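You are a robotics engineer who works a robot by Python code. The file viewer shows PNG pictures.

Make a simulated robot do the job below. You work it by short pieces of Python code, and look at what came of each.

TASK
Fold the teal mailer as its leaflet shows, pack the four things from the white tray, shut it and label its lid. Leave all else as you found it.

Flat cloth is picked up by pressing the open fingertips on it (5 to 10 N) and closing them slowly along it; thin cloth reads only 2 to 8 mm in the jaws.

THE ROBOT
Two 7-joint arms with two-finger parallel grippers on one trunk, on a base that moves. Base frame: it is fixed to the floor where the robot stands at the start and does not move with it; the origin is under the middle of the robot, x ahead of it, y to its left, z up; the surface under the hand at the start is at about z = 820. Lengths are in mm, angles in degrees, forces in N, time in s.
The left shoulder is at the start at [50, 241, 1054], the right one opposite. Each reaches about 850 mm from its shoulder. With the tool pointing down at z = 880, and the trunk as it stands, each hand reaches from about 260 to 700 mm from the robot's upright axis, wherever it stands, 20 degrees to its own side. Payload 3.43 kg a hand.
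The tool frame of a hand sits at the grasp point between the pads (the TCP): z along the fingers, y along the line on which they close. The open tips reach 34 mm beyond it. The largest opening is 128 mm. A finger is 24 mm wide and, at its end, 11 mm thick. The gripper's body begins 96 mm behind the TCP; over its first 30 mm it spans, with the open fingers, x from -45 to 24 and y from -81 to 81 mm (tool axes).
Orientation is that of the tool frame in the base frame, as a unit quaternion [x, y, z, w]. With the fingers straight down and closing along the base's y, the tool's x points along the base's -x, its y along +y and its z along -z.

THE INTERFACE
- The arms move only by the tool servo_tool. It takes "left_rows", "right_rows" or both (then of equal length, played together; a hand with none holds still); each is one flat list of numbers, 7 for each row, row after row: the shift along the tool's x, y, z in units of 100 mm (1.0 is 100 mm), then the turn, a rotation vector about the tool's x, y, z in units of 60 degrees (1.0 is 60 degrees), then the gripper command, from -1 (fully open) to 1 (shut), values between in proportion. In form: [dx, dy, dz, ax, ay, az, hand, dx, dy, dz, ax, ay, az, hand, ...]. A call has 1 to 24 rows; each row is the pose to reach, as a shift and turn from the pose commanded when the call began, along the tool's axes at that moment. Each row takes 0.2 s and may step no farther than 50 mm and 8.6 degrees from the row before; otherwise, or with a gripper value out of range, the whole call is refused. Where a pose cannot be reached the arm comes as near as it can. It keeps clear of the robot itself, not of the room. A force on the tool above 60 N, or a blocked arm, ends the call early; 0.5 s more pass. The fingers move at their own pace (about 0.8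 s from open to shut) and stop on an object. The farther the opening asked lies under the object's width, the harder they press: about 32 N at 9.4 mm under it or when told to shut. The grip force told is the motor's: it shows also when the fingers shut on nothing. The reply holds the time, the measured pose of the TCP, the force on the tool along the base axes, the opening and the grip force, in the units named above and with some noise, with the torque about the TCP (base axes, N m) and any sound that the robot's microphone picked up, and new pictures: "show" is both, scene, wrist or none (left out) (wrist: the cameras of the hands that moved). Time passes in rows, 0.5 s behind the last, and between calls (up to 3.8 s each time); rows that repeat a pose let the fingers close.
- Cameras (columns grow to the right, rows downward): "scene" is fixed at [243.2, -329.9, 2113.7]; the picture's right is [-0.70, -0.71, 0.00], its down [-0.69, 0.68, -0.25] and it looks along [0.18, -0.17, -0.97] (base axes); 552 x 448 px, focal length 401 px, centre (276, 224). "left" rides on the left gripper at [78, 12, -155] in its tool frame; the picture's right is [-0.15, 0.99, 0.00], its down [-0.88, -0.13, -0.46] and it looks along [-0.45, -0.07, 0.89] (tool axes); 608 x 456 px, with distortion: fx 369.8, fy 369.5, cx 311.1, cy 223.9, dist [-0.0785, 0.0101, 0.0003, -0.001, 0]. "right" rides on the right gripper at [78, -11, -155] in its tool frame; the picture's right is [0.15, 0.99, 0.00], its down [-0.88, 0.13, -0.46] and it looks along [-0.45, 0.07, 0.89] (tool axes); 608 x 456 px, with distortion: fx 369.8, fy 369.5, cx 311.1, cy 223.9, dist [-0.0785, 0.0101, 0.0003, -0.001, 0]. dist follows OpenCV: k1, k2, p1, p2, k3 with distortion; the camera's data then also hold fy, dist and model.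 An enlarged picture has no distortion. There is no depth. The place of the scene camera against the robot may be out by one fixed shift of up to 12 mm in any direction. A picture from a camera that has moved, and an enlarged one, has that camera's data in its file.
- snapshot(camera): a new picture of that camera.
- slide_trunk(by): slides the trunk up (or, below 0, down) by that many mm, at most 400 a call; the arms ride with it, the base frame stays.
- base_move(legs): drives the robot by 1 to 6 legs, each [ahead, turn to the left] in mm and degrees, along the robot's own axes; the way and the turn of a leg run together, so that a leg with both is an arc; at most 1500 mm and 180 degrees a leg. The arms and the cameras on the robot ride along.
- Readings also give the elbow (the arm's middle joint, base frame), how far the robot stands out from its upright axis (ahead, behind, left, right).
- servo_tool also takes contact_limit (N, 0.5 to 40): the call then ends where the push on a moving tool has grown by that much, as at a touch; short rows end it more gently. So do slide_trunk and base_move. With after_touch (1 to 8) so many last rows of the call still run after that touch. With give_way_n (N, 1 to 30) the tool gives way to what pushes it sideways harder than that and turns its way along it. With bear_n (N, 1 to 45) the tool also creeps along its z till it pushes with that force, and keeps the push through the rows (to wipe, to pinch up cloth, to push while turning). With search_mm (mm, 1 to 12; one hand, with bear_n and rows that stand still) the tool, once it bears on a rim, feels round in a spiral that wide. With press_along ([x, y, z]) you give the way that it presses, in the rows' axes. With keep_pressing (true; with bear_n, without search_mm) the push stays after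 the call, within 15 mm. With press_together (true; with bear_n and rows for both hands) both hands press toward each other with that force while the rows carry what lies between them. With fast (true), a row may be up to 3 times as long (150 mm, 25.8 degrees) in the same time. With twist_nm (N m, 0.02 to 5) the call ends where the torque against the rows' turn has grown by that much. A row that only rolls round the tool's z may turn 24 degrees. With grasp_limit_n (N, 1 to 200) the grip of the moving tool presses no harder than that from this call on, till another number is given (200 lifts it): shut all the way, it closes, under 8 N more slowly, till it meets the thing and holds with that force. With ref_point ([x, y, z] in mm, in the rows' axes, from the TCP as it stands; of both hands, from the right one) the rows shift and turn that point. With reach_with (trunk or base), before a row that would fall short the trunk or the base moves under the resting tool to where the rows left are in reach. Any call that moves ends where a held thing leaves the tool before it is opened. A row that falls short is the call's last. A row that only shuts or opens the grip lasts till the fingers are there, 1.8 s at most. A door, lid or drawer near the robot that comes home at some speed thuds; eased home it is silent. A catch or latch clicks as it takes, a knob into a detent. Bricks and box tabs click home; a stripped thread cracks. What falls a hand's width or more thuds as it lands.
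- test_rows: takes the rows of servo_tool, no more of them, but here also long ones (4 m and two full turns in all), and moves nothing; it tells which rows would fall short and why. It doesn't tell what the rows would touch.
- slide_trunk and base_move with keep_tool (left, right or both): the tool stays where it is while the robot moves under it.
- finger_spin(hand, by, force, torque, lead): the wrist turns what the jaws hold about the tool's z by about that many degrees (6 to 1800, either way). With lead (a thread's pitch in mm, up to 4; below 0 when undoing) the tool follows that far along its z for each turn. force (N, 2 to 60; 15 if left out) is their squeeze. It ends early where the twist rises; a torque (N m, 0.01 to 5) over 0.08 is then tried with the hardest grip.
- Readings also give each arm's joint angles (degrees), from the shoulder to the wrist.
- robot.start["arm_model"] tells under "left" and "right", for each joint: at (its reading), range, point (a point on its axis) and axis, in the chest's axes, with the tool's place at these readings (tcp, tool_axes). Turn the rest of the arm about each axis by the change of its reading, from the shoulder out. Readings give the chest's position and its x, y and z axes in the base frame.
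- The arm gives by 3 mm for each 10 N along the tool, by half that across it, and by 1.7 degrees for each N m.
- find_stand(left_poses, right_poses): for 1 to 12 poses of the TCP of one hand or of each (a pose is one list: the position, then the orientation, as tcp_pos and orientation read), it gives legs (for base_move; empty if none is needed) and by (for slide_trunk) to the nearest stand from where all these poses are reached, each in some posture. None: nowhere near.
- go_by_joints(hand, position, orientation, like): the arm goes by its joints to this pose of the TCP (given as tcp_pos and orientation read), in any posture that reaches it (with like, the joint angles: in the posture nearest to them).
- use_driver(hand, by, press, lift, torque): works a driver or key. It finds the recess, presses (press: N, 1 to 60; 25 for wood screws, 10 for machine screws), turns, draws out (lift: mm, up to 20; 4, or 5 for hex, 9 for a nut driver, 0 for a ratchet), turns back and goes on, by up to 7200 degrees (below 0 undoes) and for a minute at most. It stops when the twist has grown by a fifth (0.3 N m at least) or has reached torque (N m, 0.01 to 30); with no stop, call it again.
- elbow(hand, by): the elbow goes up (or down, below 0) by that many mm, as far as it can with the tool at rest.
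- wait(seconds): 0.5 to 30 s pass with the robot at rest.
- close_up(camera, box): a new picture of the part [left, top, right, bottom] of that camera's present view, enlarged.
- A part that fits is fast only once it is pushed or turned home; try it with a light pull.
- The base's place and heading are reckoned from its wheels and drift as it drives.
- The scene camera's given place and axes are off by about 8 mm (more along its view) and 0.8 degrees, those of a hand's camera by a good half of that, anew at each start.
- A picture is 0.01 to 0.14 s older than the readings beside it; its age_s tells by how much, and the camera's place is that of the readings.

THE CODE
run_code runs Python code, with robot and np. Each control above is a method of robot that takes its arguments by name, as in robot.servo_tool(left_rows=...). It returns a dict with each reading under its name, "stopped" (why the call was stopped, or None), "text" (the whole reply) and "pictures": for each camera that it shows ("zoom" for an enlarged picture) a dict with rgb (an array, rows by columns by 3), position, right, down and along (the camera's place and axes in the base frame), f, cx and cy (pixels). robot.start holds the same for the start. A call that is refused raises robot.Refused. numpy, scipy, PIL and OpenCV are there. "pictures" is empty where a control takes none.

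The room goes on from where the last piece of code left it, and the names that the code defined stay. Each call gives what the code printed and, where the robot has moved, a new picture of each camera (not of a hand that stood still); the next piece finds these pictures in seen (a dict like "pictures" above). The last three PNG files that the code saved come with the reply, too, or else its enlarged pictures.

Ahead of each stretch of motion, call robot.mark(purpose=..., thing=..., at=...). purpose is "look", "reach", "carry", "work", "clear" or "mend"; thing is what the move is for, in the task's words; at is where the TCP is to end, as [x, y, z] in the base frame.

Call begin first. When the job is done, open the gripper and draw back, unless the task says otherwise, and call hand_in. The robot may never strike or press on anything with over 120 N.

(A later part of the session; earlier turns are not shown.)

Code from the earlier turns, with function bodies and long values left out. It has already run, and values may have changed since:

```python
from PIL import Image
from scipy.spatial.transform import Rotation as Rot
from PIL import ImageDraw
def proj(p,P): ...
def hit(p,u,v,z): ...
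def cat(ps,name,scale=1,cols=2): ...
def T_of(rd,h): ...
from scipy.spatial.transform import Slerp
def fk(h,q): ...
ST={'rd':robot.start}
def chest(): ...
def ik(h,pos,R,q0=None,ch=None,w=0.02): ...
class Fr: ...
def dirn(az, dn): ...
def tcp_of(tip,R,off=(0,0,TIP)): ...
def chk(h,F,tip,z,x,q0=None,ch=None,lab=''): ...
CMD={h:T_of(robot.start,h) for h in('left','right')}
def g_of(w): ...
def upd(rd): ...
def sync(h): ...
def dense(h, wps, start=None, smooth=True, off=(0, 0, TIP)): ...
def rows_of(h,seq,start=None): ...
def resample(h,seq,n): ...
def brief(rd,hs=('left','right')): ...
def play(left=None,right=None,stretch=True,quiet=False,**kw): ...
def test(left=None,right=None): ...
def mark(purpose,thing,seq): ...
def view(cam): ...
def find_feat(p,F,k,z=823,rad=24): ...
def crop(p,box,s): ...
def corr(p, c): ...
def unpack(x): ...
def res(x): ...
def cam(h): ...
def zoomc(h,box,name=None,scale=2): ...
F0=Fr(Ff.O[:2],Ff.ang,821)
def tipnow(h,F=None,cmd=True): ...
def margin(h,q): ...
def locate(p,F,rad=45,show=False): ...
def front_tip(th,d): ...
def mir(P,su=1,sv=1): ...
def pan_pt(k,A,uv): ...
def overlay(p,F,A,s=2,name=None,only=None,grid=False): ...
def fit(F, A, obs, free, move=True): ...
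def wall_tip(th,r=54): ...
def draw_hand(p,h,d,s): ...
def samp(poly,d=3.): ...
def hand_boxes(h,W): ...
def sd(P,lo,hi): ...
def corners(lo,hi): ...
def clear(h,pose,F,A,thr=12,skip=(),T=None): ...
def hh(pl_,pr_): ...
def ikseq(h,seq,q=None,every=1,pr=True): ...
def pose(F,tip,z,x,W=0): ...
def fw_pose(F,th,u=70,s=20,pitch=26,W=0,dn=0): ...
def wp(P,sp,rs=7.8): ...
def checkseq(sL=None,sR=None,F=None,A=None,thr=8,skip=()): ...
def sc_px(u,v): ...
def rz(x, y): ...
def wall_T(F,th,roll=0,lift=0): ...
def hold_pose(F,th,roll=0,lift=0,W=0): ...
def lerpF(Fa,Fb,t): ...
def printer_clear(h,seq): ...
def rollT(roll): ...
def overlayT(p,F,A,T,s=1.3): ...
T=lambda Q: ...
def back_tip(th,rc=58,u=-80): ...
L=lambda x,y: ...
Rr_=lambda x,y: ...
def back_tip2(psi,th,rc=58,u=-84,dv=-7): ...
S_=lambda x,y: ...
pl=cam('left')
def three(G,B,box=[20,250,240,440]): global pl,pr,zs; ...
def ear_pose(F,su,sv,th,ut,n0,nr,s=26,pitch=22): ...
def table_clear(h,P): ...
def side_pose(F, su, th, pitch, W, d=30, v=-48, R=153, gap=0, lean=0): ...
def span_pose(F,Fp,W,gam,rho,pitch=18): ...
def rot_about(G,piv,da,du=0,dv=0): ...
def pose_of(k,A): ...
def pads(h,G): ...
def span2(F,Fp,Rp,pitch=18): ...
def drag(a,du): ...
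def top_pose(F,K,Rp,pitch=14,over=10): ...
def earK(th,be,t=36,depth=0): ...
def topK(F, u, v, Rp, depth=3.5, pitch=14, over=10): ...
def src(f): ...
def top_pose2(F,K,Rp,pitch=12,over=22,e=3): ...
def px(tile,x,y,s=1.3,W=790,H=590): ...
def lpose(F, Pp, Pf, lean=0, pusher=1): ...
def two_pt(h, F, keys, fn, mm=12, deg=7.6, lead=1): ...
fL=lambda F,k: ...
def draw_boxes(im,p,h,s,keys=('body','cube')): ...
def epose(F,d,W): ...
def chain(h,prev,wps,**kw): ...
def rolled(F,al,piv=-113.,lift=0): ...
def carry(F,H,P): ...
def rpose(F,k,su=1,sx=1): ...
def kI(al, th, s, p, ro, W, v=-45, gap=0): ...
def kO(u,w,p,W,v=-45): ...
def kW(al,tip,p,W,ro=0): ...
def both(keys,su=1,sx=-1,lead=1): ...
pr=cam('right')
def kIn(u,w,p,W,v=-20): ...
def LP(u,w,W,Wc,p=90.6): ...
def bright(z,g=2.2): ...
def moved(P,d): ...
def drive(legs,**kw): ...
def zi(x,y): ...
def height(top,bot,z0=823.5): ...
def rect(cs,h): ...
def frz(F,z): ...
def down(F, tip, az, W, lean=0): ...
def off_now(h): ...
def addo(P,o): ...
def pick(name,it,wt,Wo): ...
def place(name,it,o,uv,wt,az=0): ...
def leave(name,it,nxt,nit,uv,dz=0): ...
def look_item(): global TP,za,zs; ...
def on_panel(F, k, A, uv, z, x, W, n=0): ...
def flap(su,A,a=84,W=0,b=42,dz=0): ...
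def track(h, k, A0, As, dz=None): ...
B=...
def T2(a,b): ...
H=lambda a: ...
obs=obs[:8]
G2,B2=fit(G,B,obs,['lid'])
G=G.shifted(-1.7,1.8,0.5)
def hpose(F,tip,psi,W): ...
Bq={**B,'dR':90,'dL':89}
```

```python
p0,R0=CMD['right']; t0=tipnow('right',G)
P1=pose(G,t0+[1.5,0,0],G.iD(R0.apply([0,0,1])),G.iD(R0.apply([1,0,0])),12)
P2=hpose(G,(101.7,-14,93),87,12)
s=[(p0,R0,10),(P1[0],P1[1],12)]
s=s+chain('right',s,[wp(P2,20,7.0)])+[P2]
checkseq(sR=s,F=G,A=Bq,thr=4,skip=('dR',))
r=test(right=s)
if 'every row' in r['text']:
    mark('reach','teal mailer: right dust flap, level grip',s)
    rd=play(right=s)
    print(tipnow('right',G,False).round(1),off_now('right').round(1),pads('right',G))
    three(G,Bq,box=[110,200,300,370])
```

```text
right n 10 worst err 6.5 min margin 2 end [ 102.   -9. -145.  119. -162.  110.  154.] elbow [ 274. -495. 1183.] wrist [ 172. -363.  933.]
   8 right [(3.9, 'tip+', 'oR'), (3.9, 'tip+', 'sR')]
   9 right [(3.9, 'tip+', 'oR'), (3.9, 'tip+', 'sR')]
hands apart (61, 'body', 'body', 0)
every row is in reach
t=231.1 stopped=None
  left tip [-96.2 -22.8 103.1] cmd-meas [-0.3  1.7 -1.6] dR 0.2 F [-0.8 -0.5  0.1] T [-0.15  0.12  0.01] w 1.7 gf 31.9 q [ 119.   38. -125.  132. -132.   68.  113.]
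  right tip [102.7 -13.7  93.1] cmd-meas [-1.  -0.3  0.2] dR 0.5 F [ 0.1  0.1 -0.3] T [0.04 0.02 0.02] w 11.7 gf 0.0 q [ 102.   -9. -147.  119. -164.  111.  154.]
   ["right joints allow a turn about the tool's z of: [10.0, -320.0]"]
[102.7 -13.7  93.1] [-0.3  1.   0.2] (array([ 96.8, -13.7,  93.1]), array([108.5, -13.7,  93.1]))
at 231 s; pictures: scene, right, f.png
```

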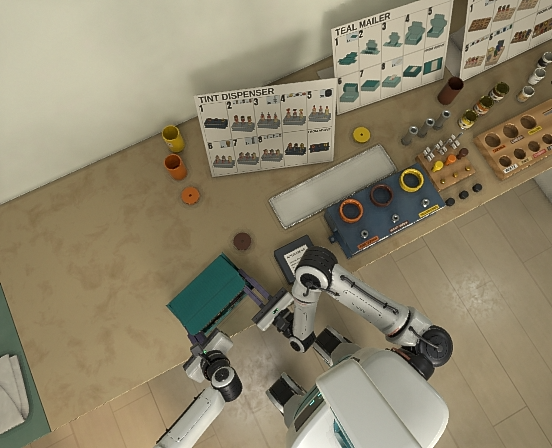

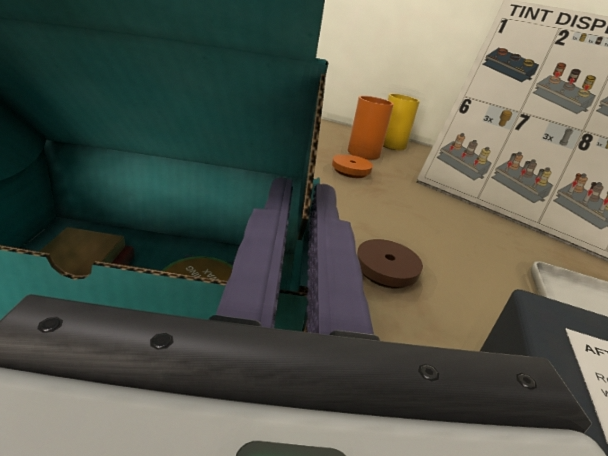

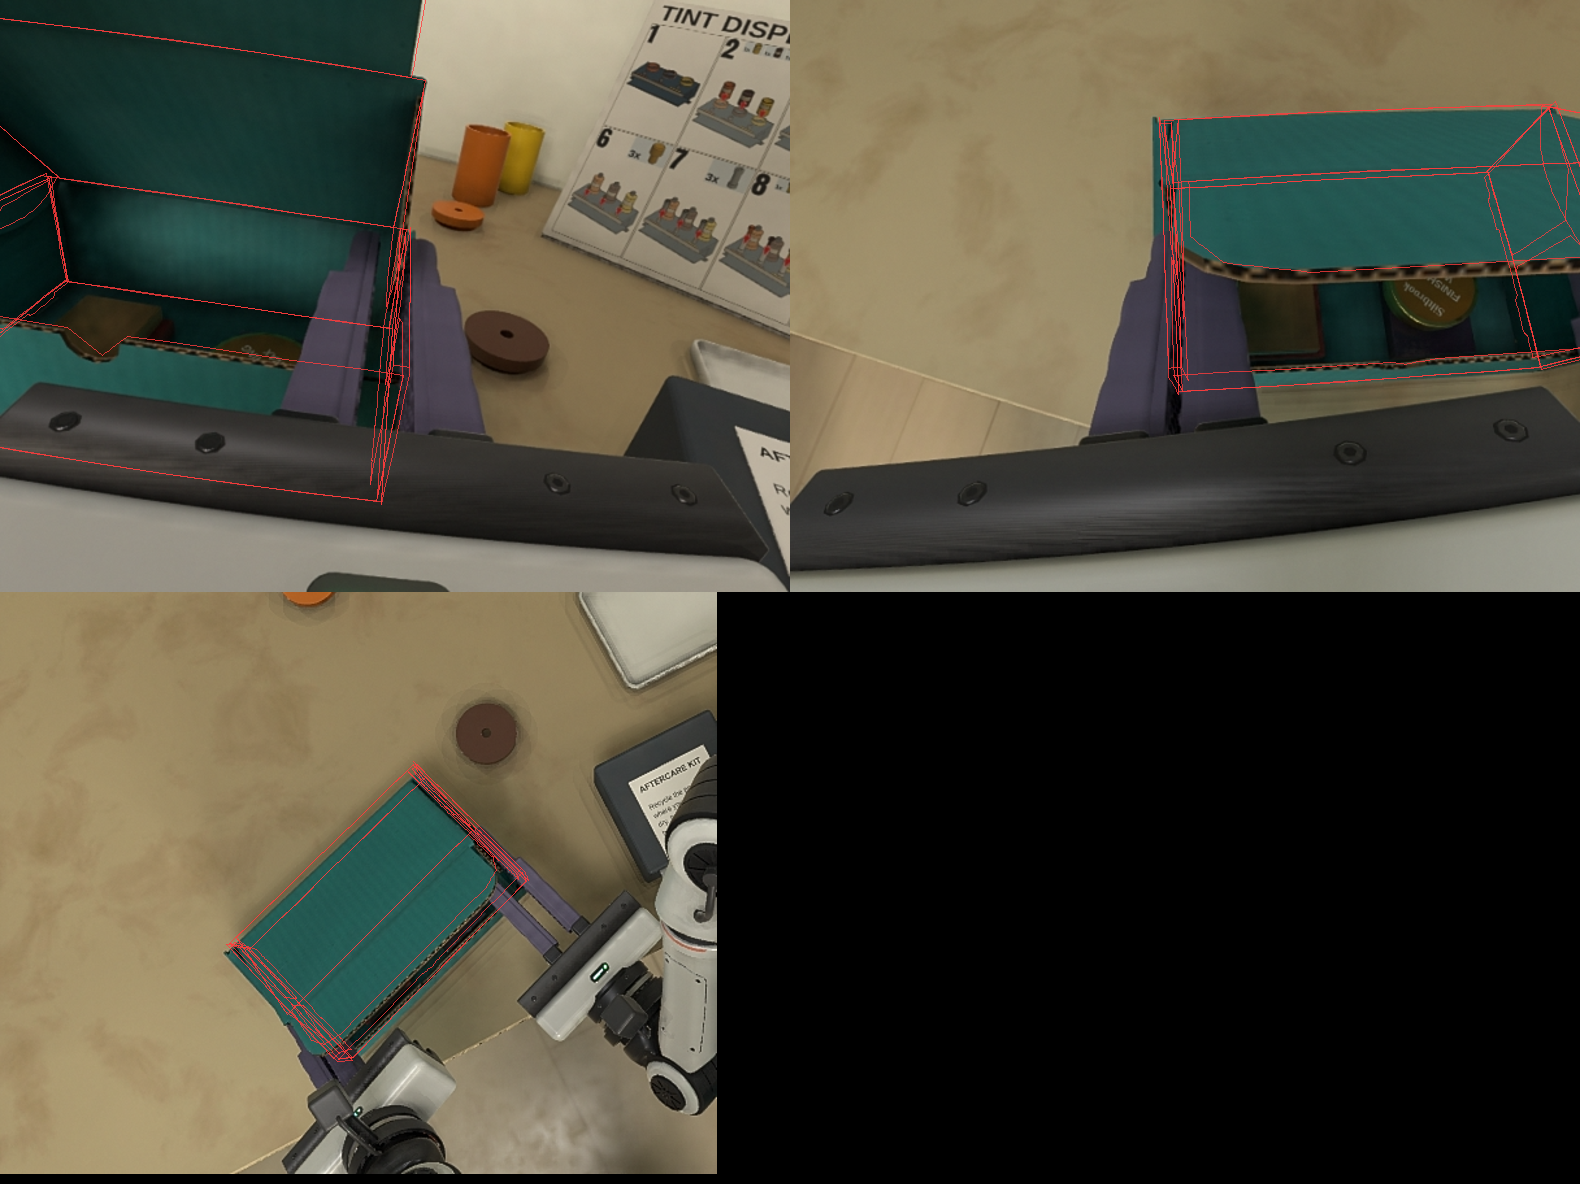

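```python
HG=np.array([68.8,74.7]); LL=134.3
rad=np.radians
def e_(a): return np.array([-np.sin(rad(a)),np.cos(rad(a))])
def n_(a): return np.array([np.cos(rad(a)),np.sin(rad(a))])
def spose(Pf,phi,W,u0=10):
    c=np.array(Pf)+W/2*n_(phi); z=-e_(phi)
    return pose(G,(u0,c[0],c[1]),[0,z[0],z[1]],[1,0,0],W)
def front_pt(lam,tau,d,phi,gap=0):
    rid=HG+LL*e_(lam); a=lam+tau
    if a<90+phi:   # outer edge of the fingertip bears
        return rid+(d+11)*e_(a)+(1.3+gap)*n_(a)+11*n_(phi)
    return rid+d*e_(a)+(1.3+gap)*n_(a)
def rear_gap(Pf,phi,W,lam):
    Pr=Pf+W*n_(phi)-HG; return round(float(Pr@n_(lam)-1.3),1),round(float(Pr@e_(lam)),1)
lam=45.3;D=42;WS=52
keys=[(0,14),(15,14),(30,14),(45,14),(60,14),(75,14),(88,14),(98,13),(106,11),(114,8)]
for t,ph in keys:
    Pf=front_pt(lam,t,D,ph); P=spose(Pf,ph,WS)
    print(t,ph,Pf.round(1),rear_gap(Pf,ph,WS,lam),clear('left',P,G,{**Bq,'tuck':t},5))
PA=spose(front_pt(lam,0,D,14,gap=7),14,WS)
p0,R0=CMD['left']; t0=tipnow('left',G); zl=G.iD(R0.apply([0,0,1])); print(t0,zl)
P1=hpose(G,t0+[-4,0,0],45,12)
P2=hpose(G,t0+[-6,0,0]-42*zl,45,12)
sl=Slerp([0,1],Rot.concatenate([P2[1],PA[1]]))
def at(tip,f,W): R=sl(f); return (tcp_of(G.P(tip),R),R,W)
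sA=[(p0,R0,10),P1]
sA+=chain('left',sA,[wp(P2,22),wp(at((-130,-58,170),0.3,20),30),wp(at((-128,-48,212),0.62,36),30),wp(at((-75,-36,224),0.92,WS),36),wp(spose(front_pt(lam,0,D,14,gap=10),14,WS,-10),30),wp(PA,16)])
checkseq(sL=sA,F=G,A=Bq,thr=6,skip=()); test(left=sA)
```

```text
0 14 [-52.7 210. ] (53.8, 154.6) [(0.4, 'tip+', 'tuck')]
15 14 [-61.4 199.2] (40.1, 153.1) [(0.4, 'tip+', 'tuck')]
30 14 [-66.9 186.5] (27.2, 148.1) [(0.4, 'tip+', 'tuck')]
45 14 [-69.  172.8] (16.0, 140.0) [(0.4, 'tip+', 'tuck')]
60 14 [-67.5 159.3] (7.4, 129.4) [(0.1, 'tip+', 'tuck')]
75 14 [-63.6 149.1] (2.9, 119.4) [(0.1, 'tip+', 'tuck'), (3.0, 'tip-', 'lid')]
88 14 [-58.1 141.3] (1.2, 110.0) [(0.1, 'tip+', 'tuck'), (1.5, 'tip-', 'lid')]
98 13 [-52.8 136.3] (0.9, 102.0) [(0.1, 'tip+', 'tuck'), (1.0, 'tip-', 'lid')]
106 11 [-48. 133.] (0.9, 94.7) [(0.1, 'tip+', 'tuck'), (1.4, 'tip-', 'lid')]
114 8 [-42.7 130.3] (1.2, 86.9) [(0.1, 'tip+', 'tuck'), (1.3, 'tip-', 'lid')]
[-96.42102151 -21.07514257 101.47549858] [ 0.01832762  0.70782402 -0.70615102]
left n 19 worst err 0.0 min margin 6 end [ 128.   15. -110.   85.  -66.   80.  -25.] elbow [ 217.  -15. 1313.] wrist [ 368. -275. 1304.]
   0 left [(-3.5, 'tip-', 'dL')]
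   1 left [(2.0, 'tip-', 'dL')]
   2 left [(3.0, 'tip-', 'dL')]
   10 left [(5.3, 'tip+', 'tuck')]
   12 left [(0.8, 'tip+', 'tuck')]
   13 left [(-1.3, 'tip+', 'tuck')]
   14 left [(-1.9, 'tip+', 'tuck')]
   15 left [(1.4, 'tip+', 'tuck')]
hands apart (87, 'body', 'body', 1)
every row is in reach
at 231 s; pictures: scene
```

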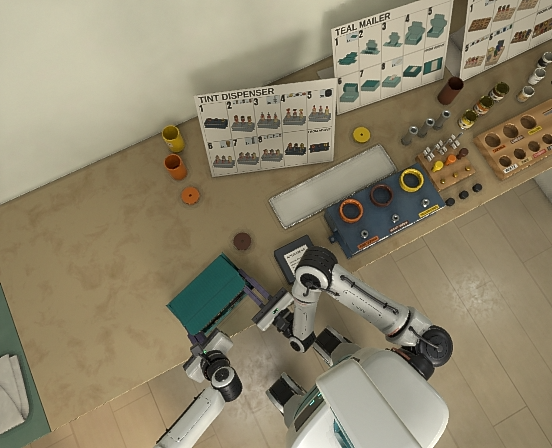

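```python
P1=hpose(G,t0+[-5,0,0],45,12)
P2=hpose(G,t0+[-7,0,0]-42*zl,45,12)
sA=[(p0,R0,10),P1]
sA+=chain('left',sA,[wp(P2,22),wp(at((-132,-56,171),0.3,18),30),wp(at((-134,-34,217),0.62,34),30),wp(at((-78,-18,233),0.92,WS),36),wp(spose(front_pt(lam,0,D,14,gap=12),14,WS,-12),30),wp(PA,16)])
checkseq(sL=sA,F=G,A=Bq,thr=6.9,skip=()); r=test(left=sA)
bad=[c for P in sA[4:] for c in clear('left',P,G,Bq,5)]
print(bad)
if 'every row' in r['text'] and not bad:
    pR,RR=CMD['right']; sg=[(pR,RR,0)]*2
    mark('reach','teal mailer: right dust flap, level grip',sg)
    rd=play(right=sg)
    if rd['right_finger_force']>20 and rd['right_gripper_width']>0.8:
        mark('reach','teal mailer: tuck flap',sA)
        rd=play(left=sA)
        print(tipnow('left',G,False).round(1),off_now('left').round(1),pads('left',G))
        three(G,Bq,box=[110,200,300,370])
```

```text
left n 19 worst err 0.0 min margin 6 end [ 128.   15. -110.   85.  -66.   80.  -25.] elbow [ 217.  -15. 1313.] wrist [ 368. -275. 1304.]
   0 left [(-3.5, 'tip-', 'dL')]
   1 left [(3.0, 'tip-', 'dL'), (6.1, 'tip+', 'dL')]
   2 left [(4.0, 'tip-', 'dL'), (5.2, 'tip+', 'dL')]
hands apart (88, 'body', 'body', 0)
every row is in reach
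[]
t=232.1 stopped=None
  left tip [-97.  -22.7 103.4] cmd-meas [ 0.4  1.6 -1.9] dR 0.3 F [-0.9 -0.5  0.5] T [-0.15  0.14  0.11] w 1.7 gf 31.9 q [ 119.   38. -125.  132. -132.   68.  113.]
  right tip [103.  -13.9  92.9] cmd-meas [-1.1 -0.1  0.4] dR 0.8 F [ 1.3 -0.1  0.7] T [ 0.02 -0.07 -0.15] w 2.4 gf 31.9 q [ 102.   -9. -146.  119. -164.  111.  154.]
   ["right joints allow a turn about the tool's z of: [10.0, -320.0]"]
t=237.7 stopped=None
  left tip [ 11.5 -23.2 223.5] cmd-meas [-1.3  0.7 -2.2] dR 0.4 F [ 0.8 -0.3 -0.3] T [-0.03  0.02 -0.01] w 51.6 gf 0.1 q [ 128.   15. -110.   86.  -65.   79.  -25.]
  right tip [102.4 -13.9  93. ] cmd-meas [-0.6 -0.1  0.2] dR 0.5 F [-0.5  0.2  0.6] T [-0.14 -0.09 -0.03] w 2.0 gf 31.8 q [ 102.   -9. -147.  119. -164.  111.  154.]
   ["left joints allow a turn about the tool's z of: [150.0, -220.0]"]
[ 11.5 -23.2 223.5] [ 0.7  1.3 -2.2] (array([ 11.6,   1.8, 229.8]), array([ 11.4, -48.3, 217.3]))
at 238 s; pictures: scene, right, left, f.png
```

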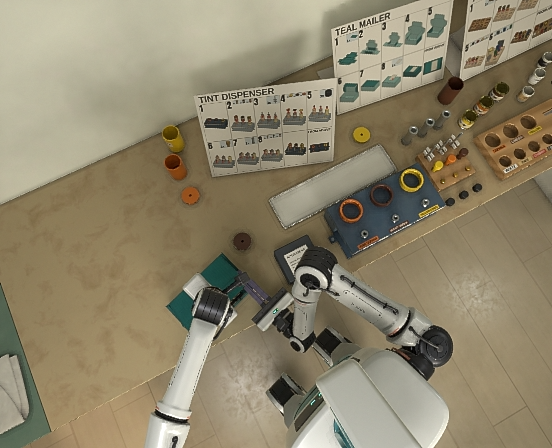

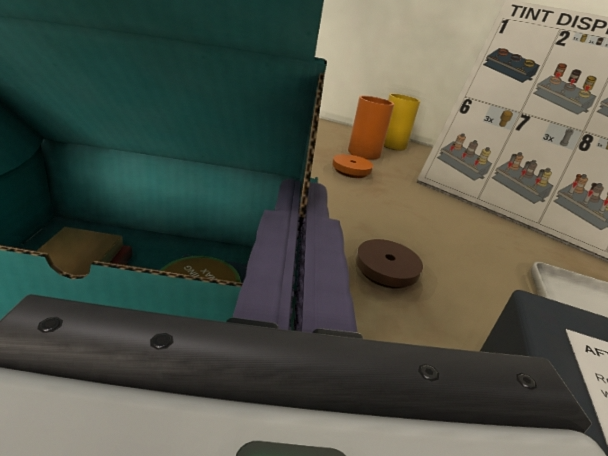

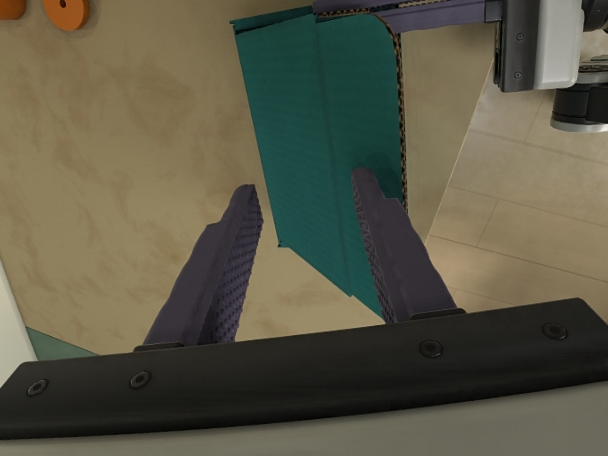

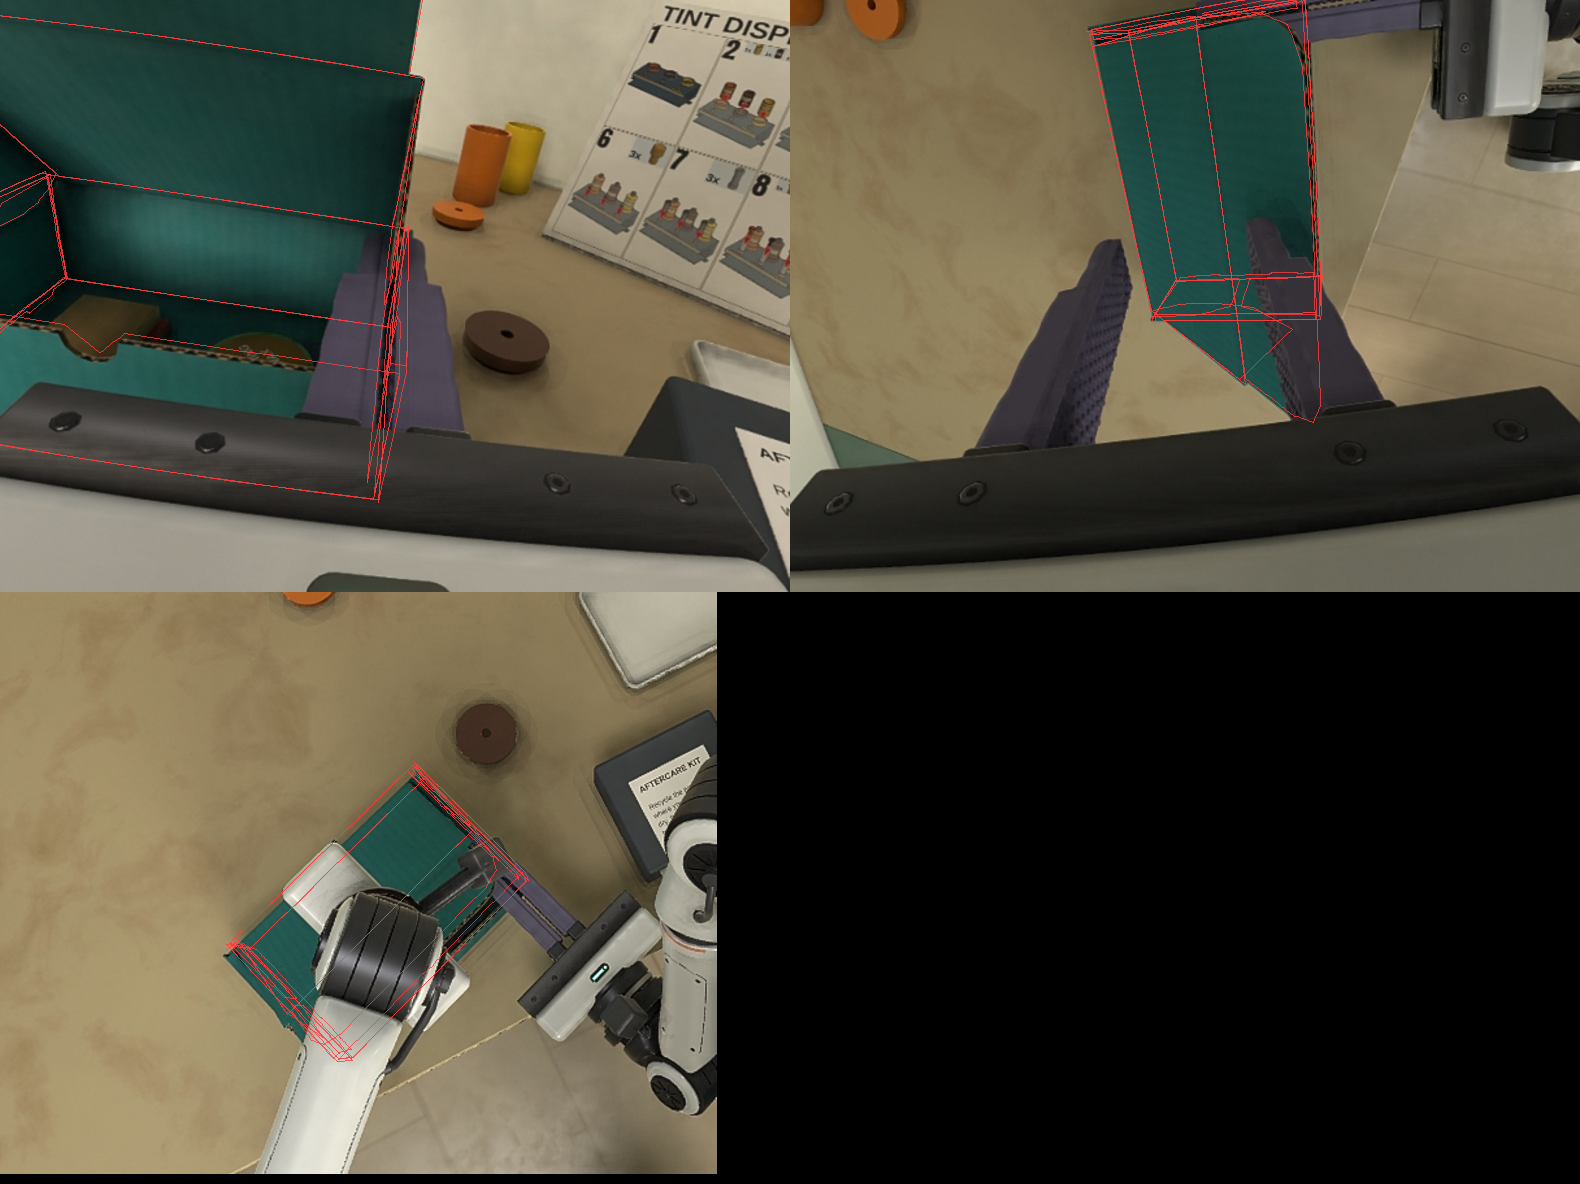

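```python
oL_=np.array([0.5,0.8,-1.6])
sF=dense('left',[wp(addo(spose(front_pt(lam,t,D,ph),ph,WS),oL_),10) for t,ph in keys[:8]])
print(len(sF)); ikseq('left',sF)
mark('work','teal mailer: tuck flap',sF)
rd=play(left=sF)
print(tipnow('left',G,False).round(1),off_now('left').round(1),pads('left',G))
three(G,{**Bq,'tuck':98},box=[110,200,300,370])
```

```text
10
left n 10 worst err 0.0 min margin 32 end [ 122.   15. -115.   92.  -71.   71.  -20.] elbow [ 235.  -13. 1290.] wrist [ 368. -275. 1225.]
t=240.1 stopped=None
  left tip [  9.2 -29.5 143.2] cmd-meas [ 0.2  2.3 -2.8] dR 0.6 F [ 0.5 -2.   3.6] T [-0.19  0.    0.02] w 51.9 gf 0.5 q [ 122.   15. -114.   92.  -71.   72.  -20.]
  right tip [102.5 -13.3  92.8] cmd-meas [-0.7 -0.7  0.4] dR 0.5 F [-0.4  3.3  0.3] T [-0.13 -0.15 -0.07] w 2.1 gf 32.1 q [ 102.   -9. -147.  119. -164.  111.  154.]
   ["left joints allow a turn about the tool's z of: [150.0, -210.0]"]
[  9.2 -29.5 143.2] [ 2.3 -0.2 -2.8] (array([  9.3,  -4.1, 148.9]), array([  9. , -54.8, 137.6]))
at 240 s; pictures: scene, left, f.png
```

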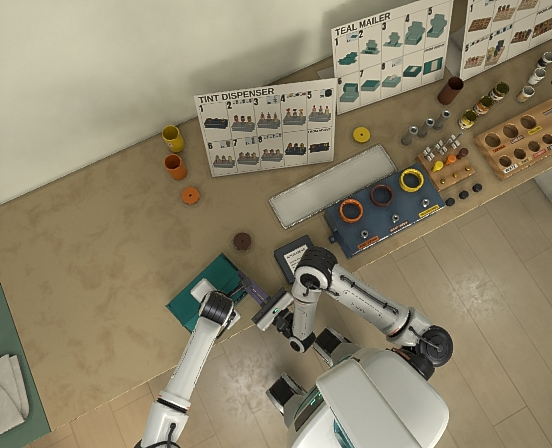

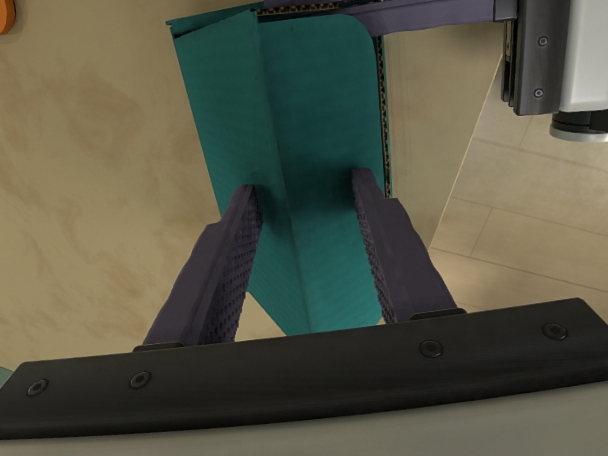

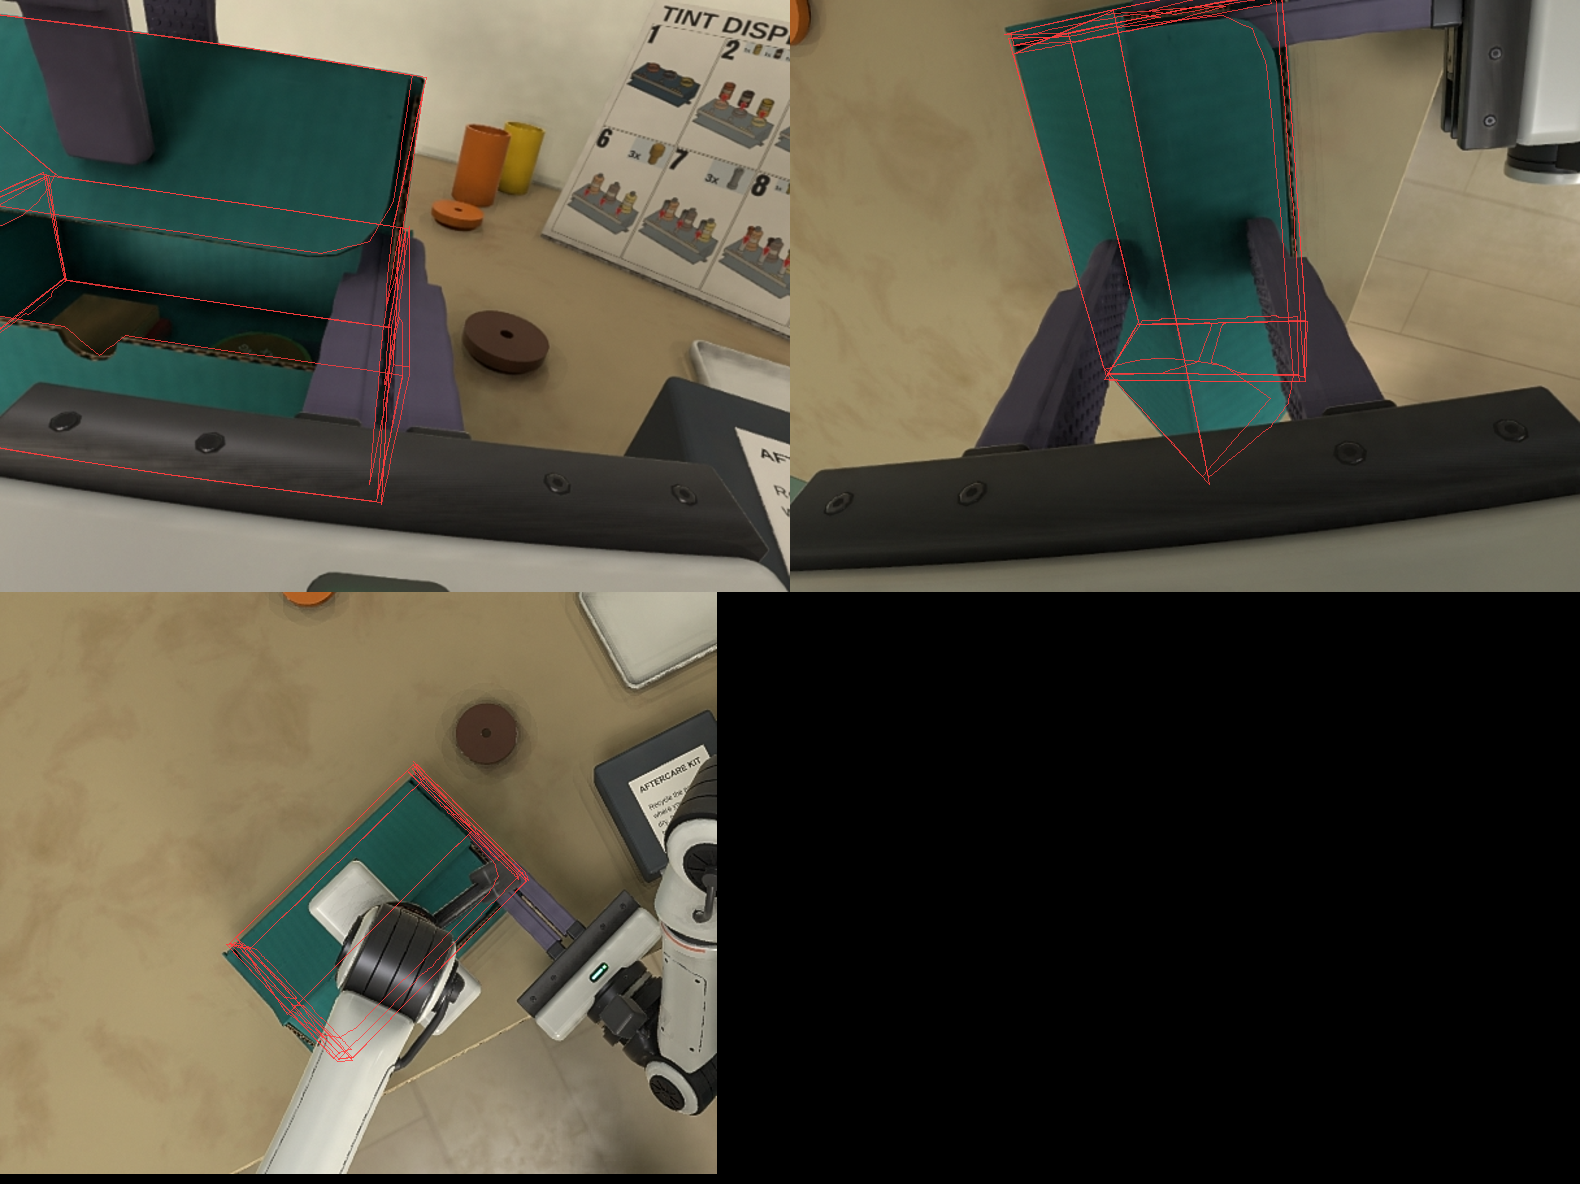

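```python
oL_=np.array([2.6,0.,-2.8])
sF=dense('left',[wp(addo(spose(front_pt(lam,t,D,ph),ph,WS),oL_),6) for t,ph in keys[8:]])
print(len(sF))
mark('work','teal mailer: tuck flap',sF)
rd=play(left=sF)
print(tipnow('left',G,False).round(1),off_now('left').round(1),pads('left',G))
three(G,{**Bq,'tuck':114},box=[110,200,300,370])
cat([overlay(pr,G,{**Bq,'tuck':114},2,only=['tuck','front']),overlay(pl,G,{**Bq,'tuck':114},2,only=['tuck','front'])],'g.png')
```

```text
3
t=241.0 stopped=None
  left tip [ 11.  -18.  133.6] cmd-meas [-1.   3.5 -2.5] dR 0.4 F [-0.3 -3.3  3.8] T [-0.18 -0.01 -0.03] w 52.0 gf 1.5 q [ 118.   13. -113.   83.  -67.   75.  -27.]
  right tip [103.9 -12.5  91. ] cmd-meas [-1.9 -1.4  2.3] dR 0.8 F [2.2 3.1 0.1] T [-0.16 -0.24 -0.25] w 2.1 gf 31.9 q [ 102.   -9. -146.  118. -163.  111.  154.]
   ["left joints allow a turn about the tool's z of: [150.0, -220.0]"]
[ 11.  -18.  133.6] [ 3.5  1.  -2.5] (array([ 11.1,   7.7, 137.1]), array([ 10.9, -43.8, 130.1]))
at 241 s; pictures: scene, right, left, f.png
```

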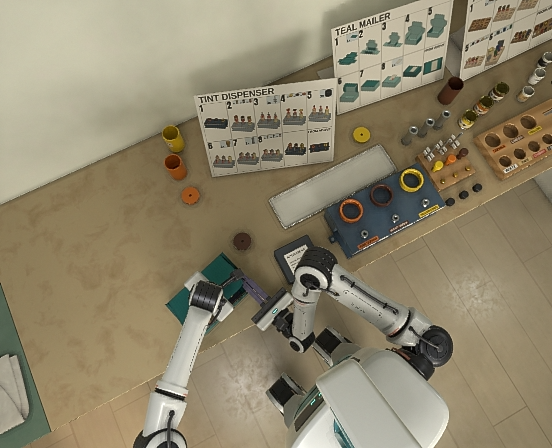

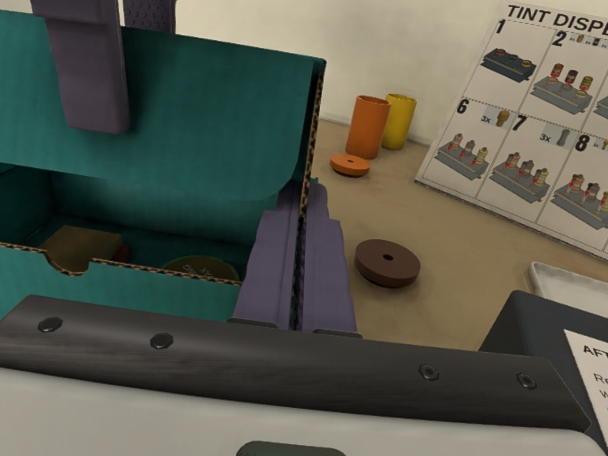

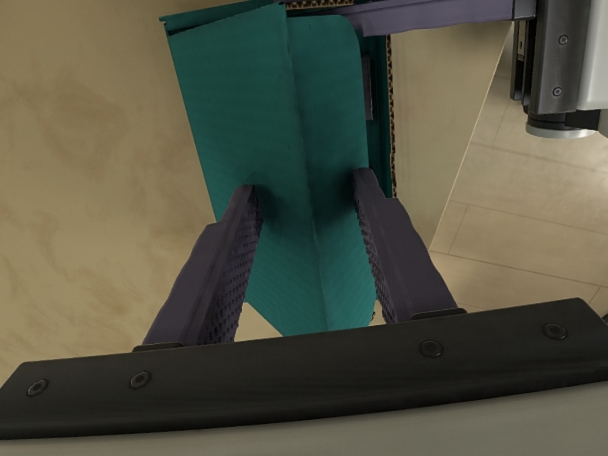

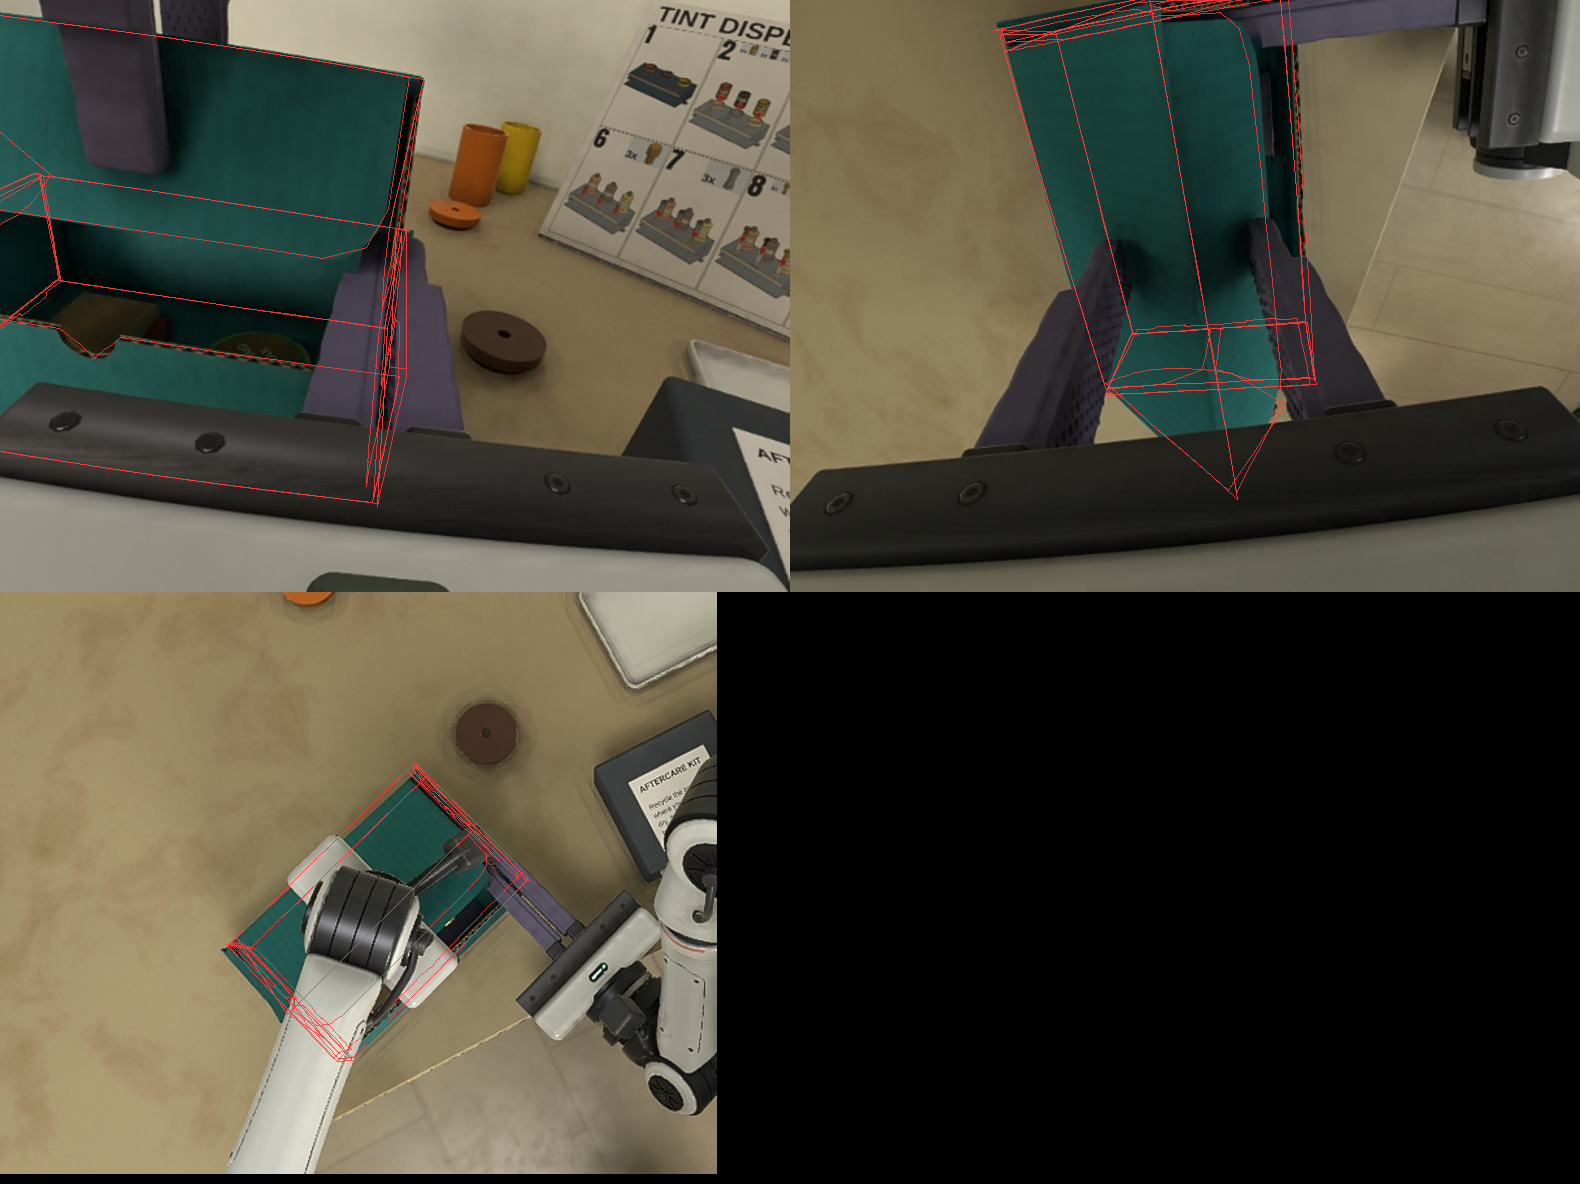

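```python
z1=zoomc('left',[330,0,430,200]); z2=zoomc('right',[0,130,330,300])
Bt={**Bq,'tuck':112}
cat([overlay(z1,G,Bt,1.5,only=['tuck','front','lid']),overlay(z2,G,Bt,1.5,only=['tuck','front','lid'])],'g.png')
tipw=pan_pt('tuck',Bt,(50,342.5))[0]; print(tipw)
print([G.inv(hit(pl,a,b,821+tipw[2])).round(1) for a,b in((362,60),(368,160))])
print([G.inv(hit(pl,a,b,821+74.5)).round(1) for a,b in((389,60),(393,180))])
print([G.inv(hit(pl,a,b,821+76.5)).round(1) for a,b in((161,18),)])
```

```text
[ 50.         -52.20734934 108.09388707]
[array([ 72.1, -54. , 108.1]), array([ 16.8, -51.7, 108.1])]
[array([ 67.5, -69.8,  74.5]), array([-10.8, -66.7,  74.5])]
[array([114.7,  66.2,  76.5])]
at 241 s; pictures: g.png
```

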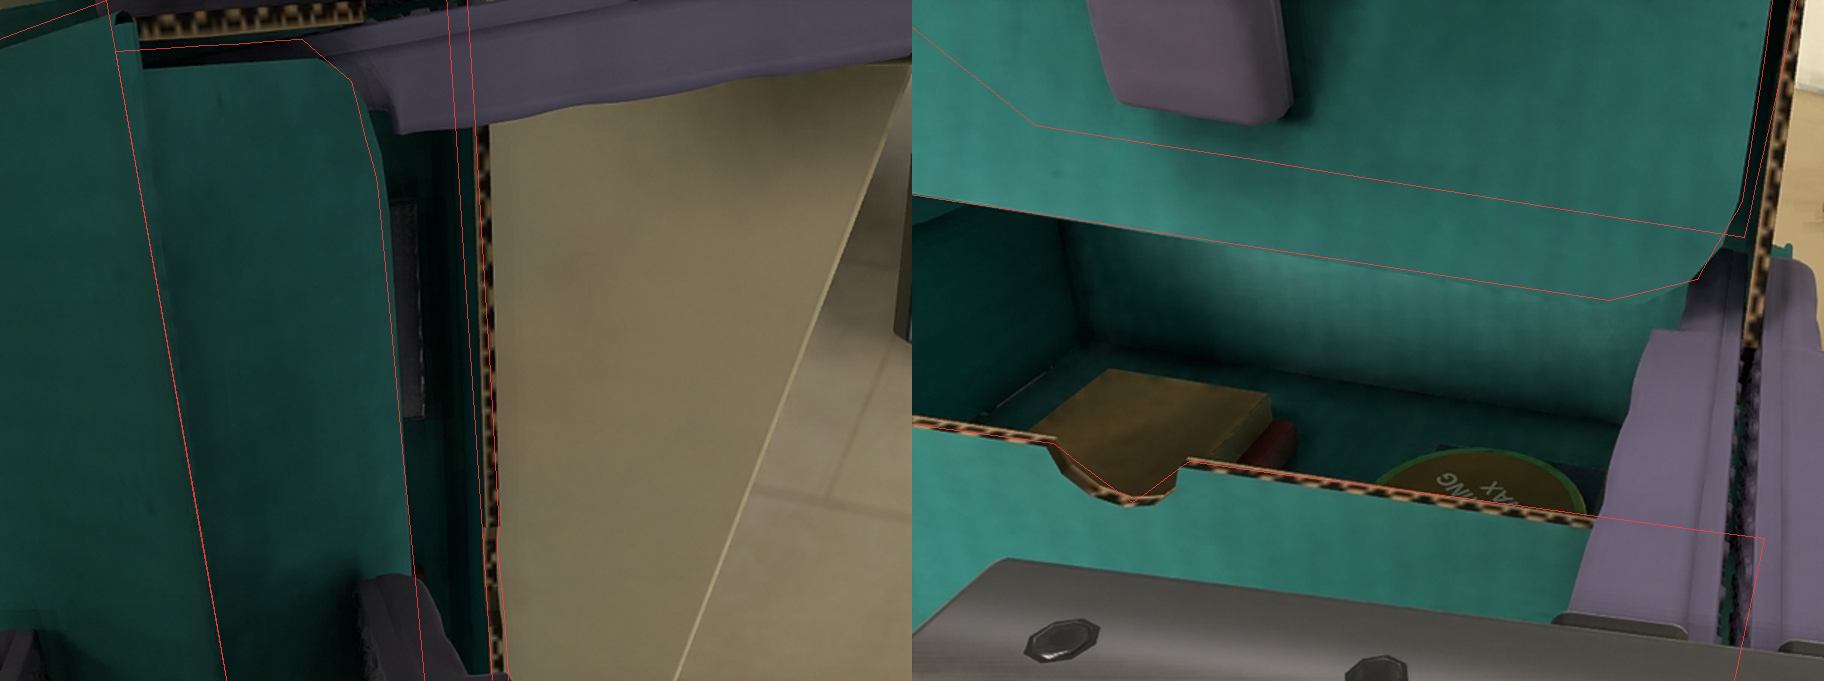

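```python
def lab_pose(F,tip,az,pitch,W,side=-1):
    # hand level, pointing toward azimuth az (from +v toward +u), pitched down; fingers one above the other; camera to the left (side=-1)
    f=dirn(az,0); z=f*np.cos(rad(pitch))+np.array([0,0,-1.])*np.sin(rad(pitch)); x=dirn(az+90*side,0)
    return pose(F,tip,z,x,W)
def p7(P): return [float(x) for x in np.r_[P[0],P[1].as_quat()]]
for az in (0,-20,-35,-50,20):
  for side in(-1,1):
    Pa=lab_pose(F0,(451.7,-96,73.2),az,0,10,side); Pa0=lab_pose(F0,np.array((451.7,-96,73.2))-35*dirn(az,0),az,0,10,side); Pb=lab_pose(G,(18,-36,89),az,9,0,side); Pb2=lab_pose(G,np.array((18,-36,89))-35*dirn(az,0),az,9,0,side)
    r=robot.find_stand(right_poses=[p7(Pa),p7(Pa0),p7(Pb),p7(Pb2)]); print(az,side,r['text'][:200])
ps=cam('scene')
im=Image.fromarray(np.asarray(ps['rgb']).astype(np.uint8)).resize((1104,896),Image.BICUBIC); d=ImageDraw.Draw(im)
for dx,col in((0,'yellow'),(-200,'red')):
    Q=np.array([[-78+dx+a,-316+b,0] for a,b in((300,300),(300,-300),(-280,-300),(-280,300),(300,300))],float); d.line([tuple(x) for x in proj(ps,Q)*2],fill=col)
im.save('s.png')
```

```text
0 -1 legs: [[0.0, -63.4], [-167.7, 0.0], [0.0, 63.4]]
by: 0.0
0 1 legs: [[0.0, -45.0], [-106.1, 0.0], [0.0, 45.0]]
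by: 0.0
-20 -1 legs: [[0.0, -90.0], [-75.0, 0.0], [0.0, 90.0]]
by: 0.0
-20 1 legs: []
by: 0.0
-35 -1 legs: []
by: 0.0
-35 1 legs: []
by: 0.0
-50 -1 legs: []
by: 0.0
-50 1 legs: []
by: 0.0
20 -1 legs: [[0.0, -71.6], [-237.2, 0.0], [0.0, 71.6]]
by: 0.0
20 1 legs: [[-75.0, 0.0]]
by: 0.0
at 241 s; pictures: scene, s.png
```

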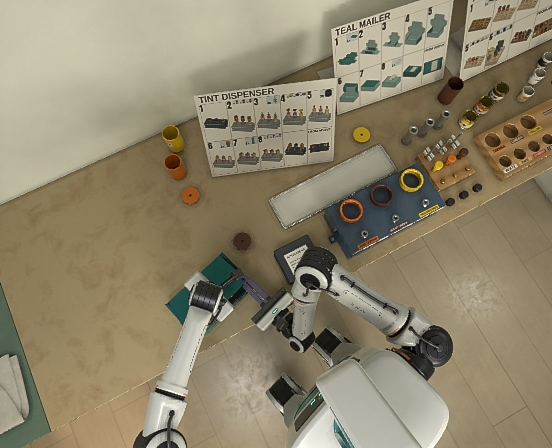

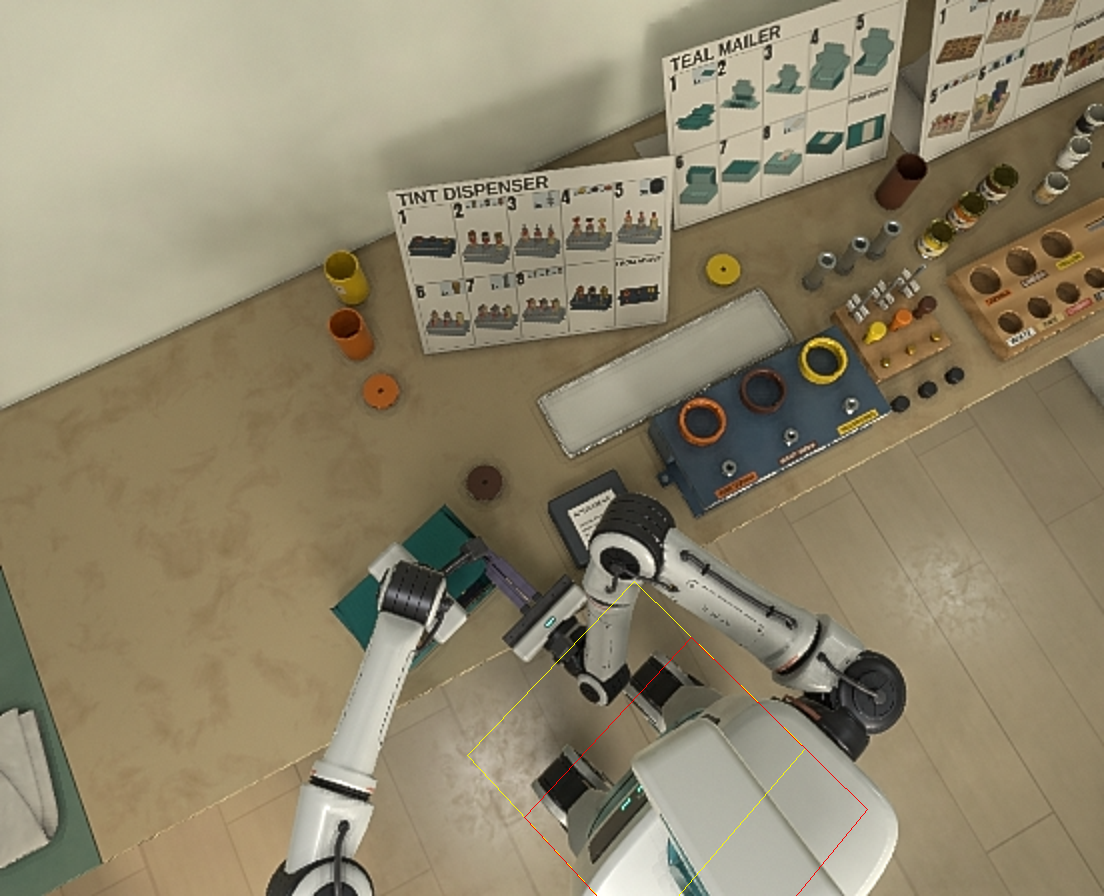

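```python
tR=tipnow('right',G); print(tR)
pR,RR=CMD['right']
Q1=(pR,RR,10)
Q2=hpose(G,tR+[0.5,-44,1.5],86,10)
def ypose(tip,az,psi,W):
    f=dirn(az,0); s,c=np.sin(rad(psi)),np.cos(rad(psi)); up=np.array([0,0,1.])
    return pose(G,tip,f*s-up*c,f*c+up*s,W)
Q3=ypose((122,-88,102),-16,83,10)
sR_=[Q1,Q1]; sR_+=chain('right',sR_,[wp(Q2,18),wp(Q3,22)])
checkseq(sR=sR_,F=G,A=Bt,thr=4,skip=('dR',)); r=test(right=sR_)
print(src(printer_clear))
```

```text
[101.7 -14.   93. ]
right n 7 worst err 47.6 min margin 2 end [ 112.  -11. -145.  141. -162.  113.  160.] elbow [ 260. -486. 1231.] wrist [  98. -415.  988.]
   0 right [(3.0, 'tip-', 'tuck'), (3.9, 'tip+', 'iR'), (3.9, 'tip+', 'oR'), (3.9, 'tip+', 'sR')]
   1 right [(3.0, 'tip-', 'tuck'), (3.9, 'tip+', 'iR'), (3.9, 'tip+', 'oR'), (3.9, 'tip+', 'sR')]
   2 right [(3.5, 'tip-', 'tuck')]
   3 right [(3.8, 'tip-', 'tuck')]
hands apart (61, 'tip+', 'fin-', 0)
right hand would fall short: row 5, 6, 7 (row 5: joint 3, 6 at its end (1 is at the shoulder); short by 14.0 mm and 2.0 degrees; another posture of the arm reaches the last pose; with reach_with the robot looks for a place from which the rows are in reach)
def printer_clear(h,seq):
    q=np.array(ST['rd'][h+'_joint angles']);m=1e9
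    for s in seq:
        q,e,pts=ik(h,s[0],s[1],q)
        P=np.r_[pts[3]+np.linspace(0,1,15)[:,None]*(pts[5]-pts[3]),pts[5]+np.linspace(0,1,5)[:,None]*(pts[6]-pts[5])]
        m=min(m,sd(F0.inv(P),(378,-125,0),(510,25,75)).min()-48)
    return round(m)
at 241 s; pictures: scene
```

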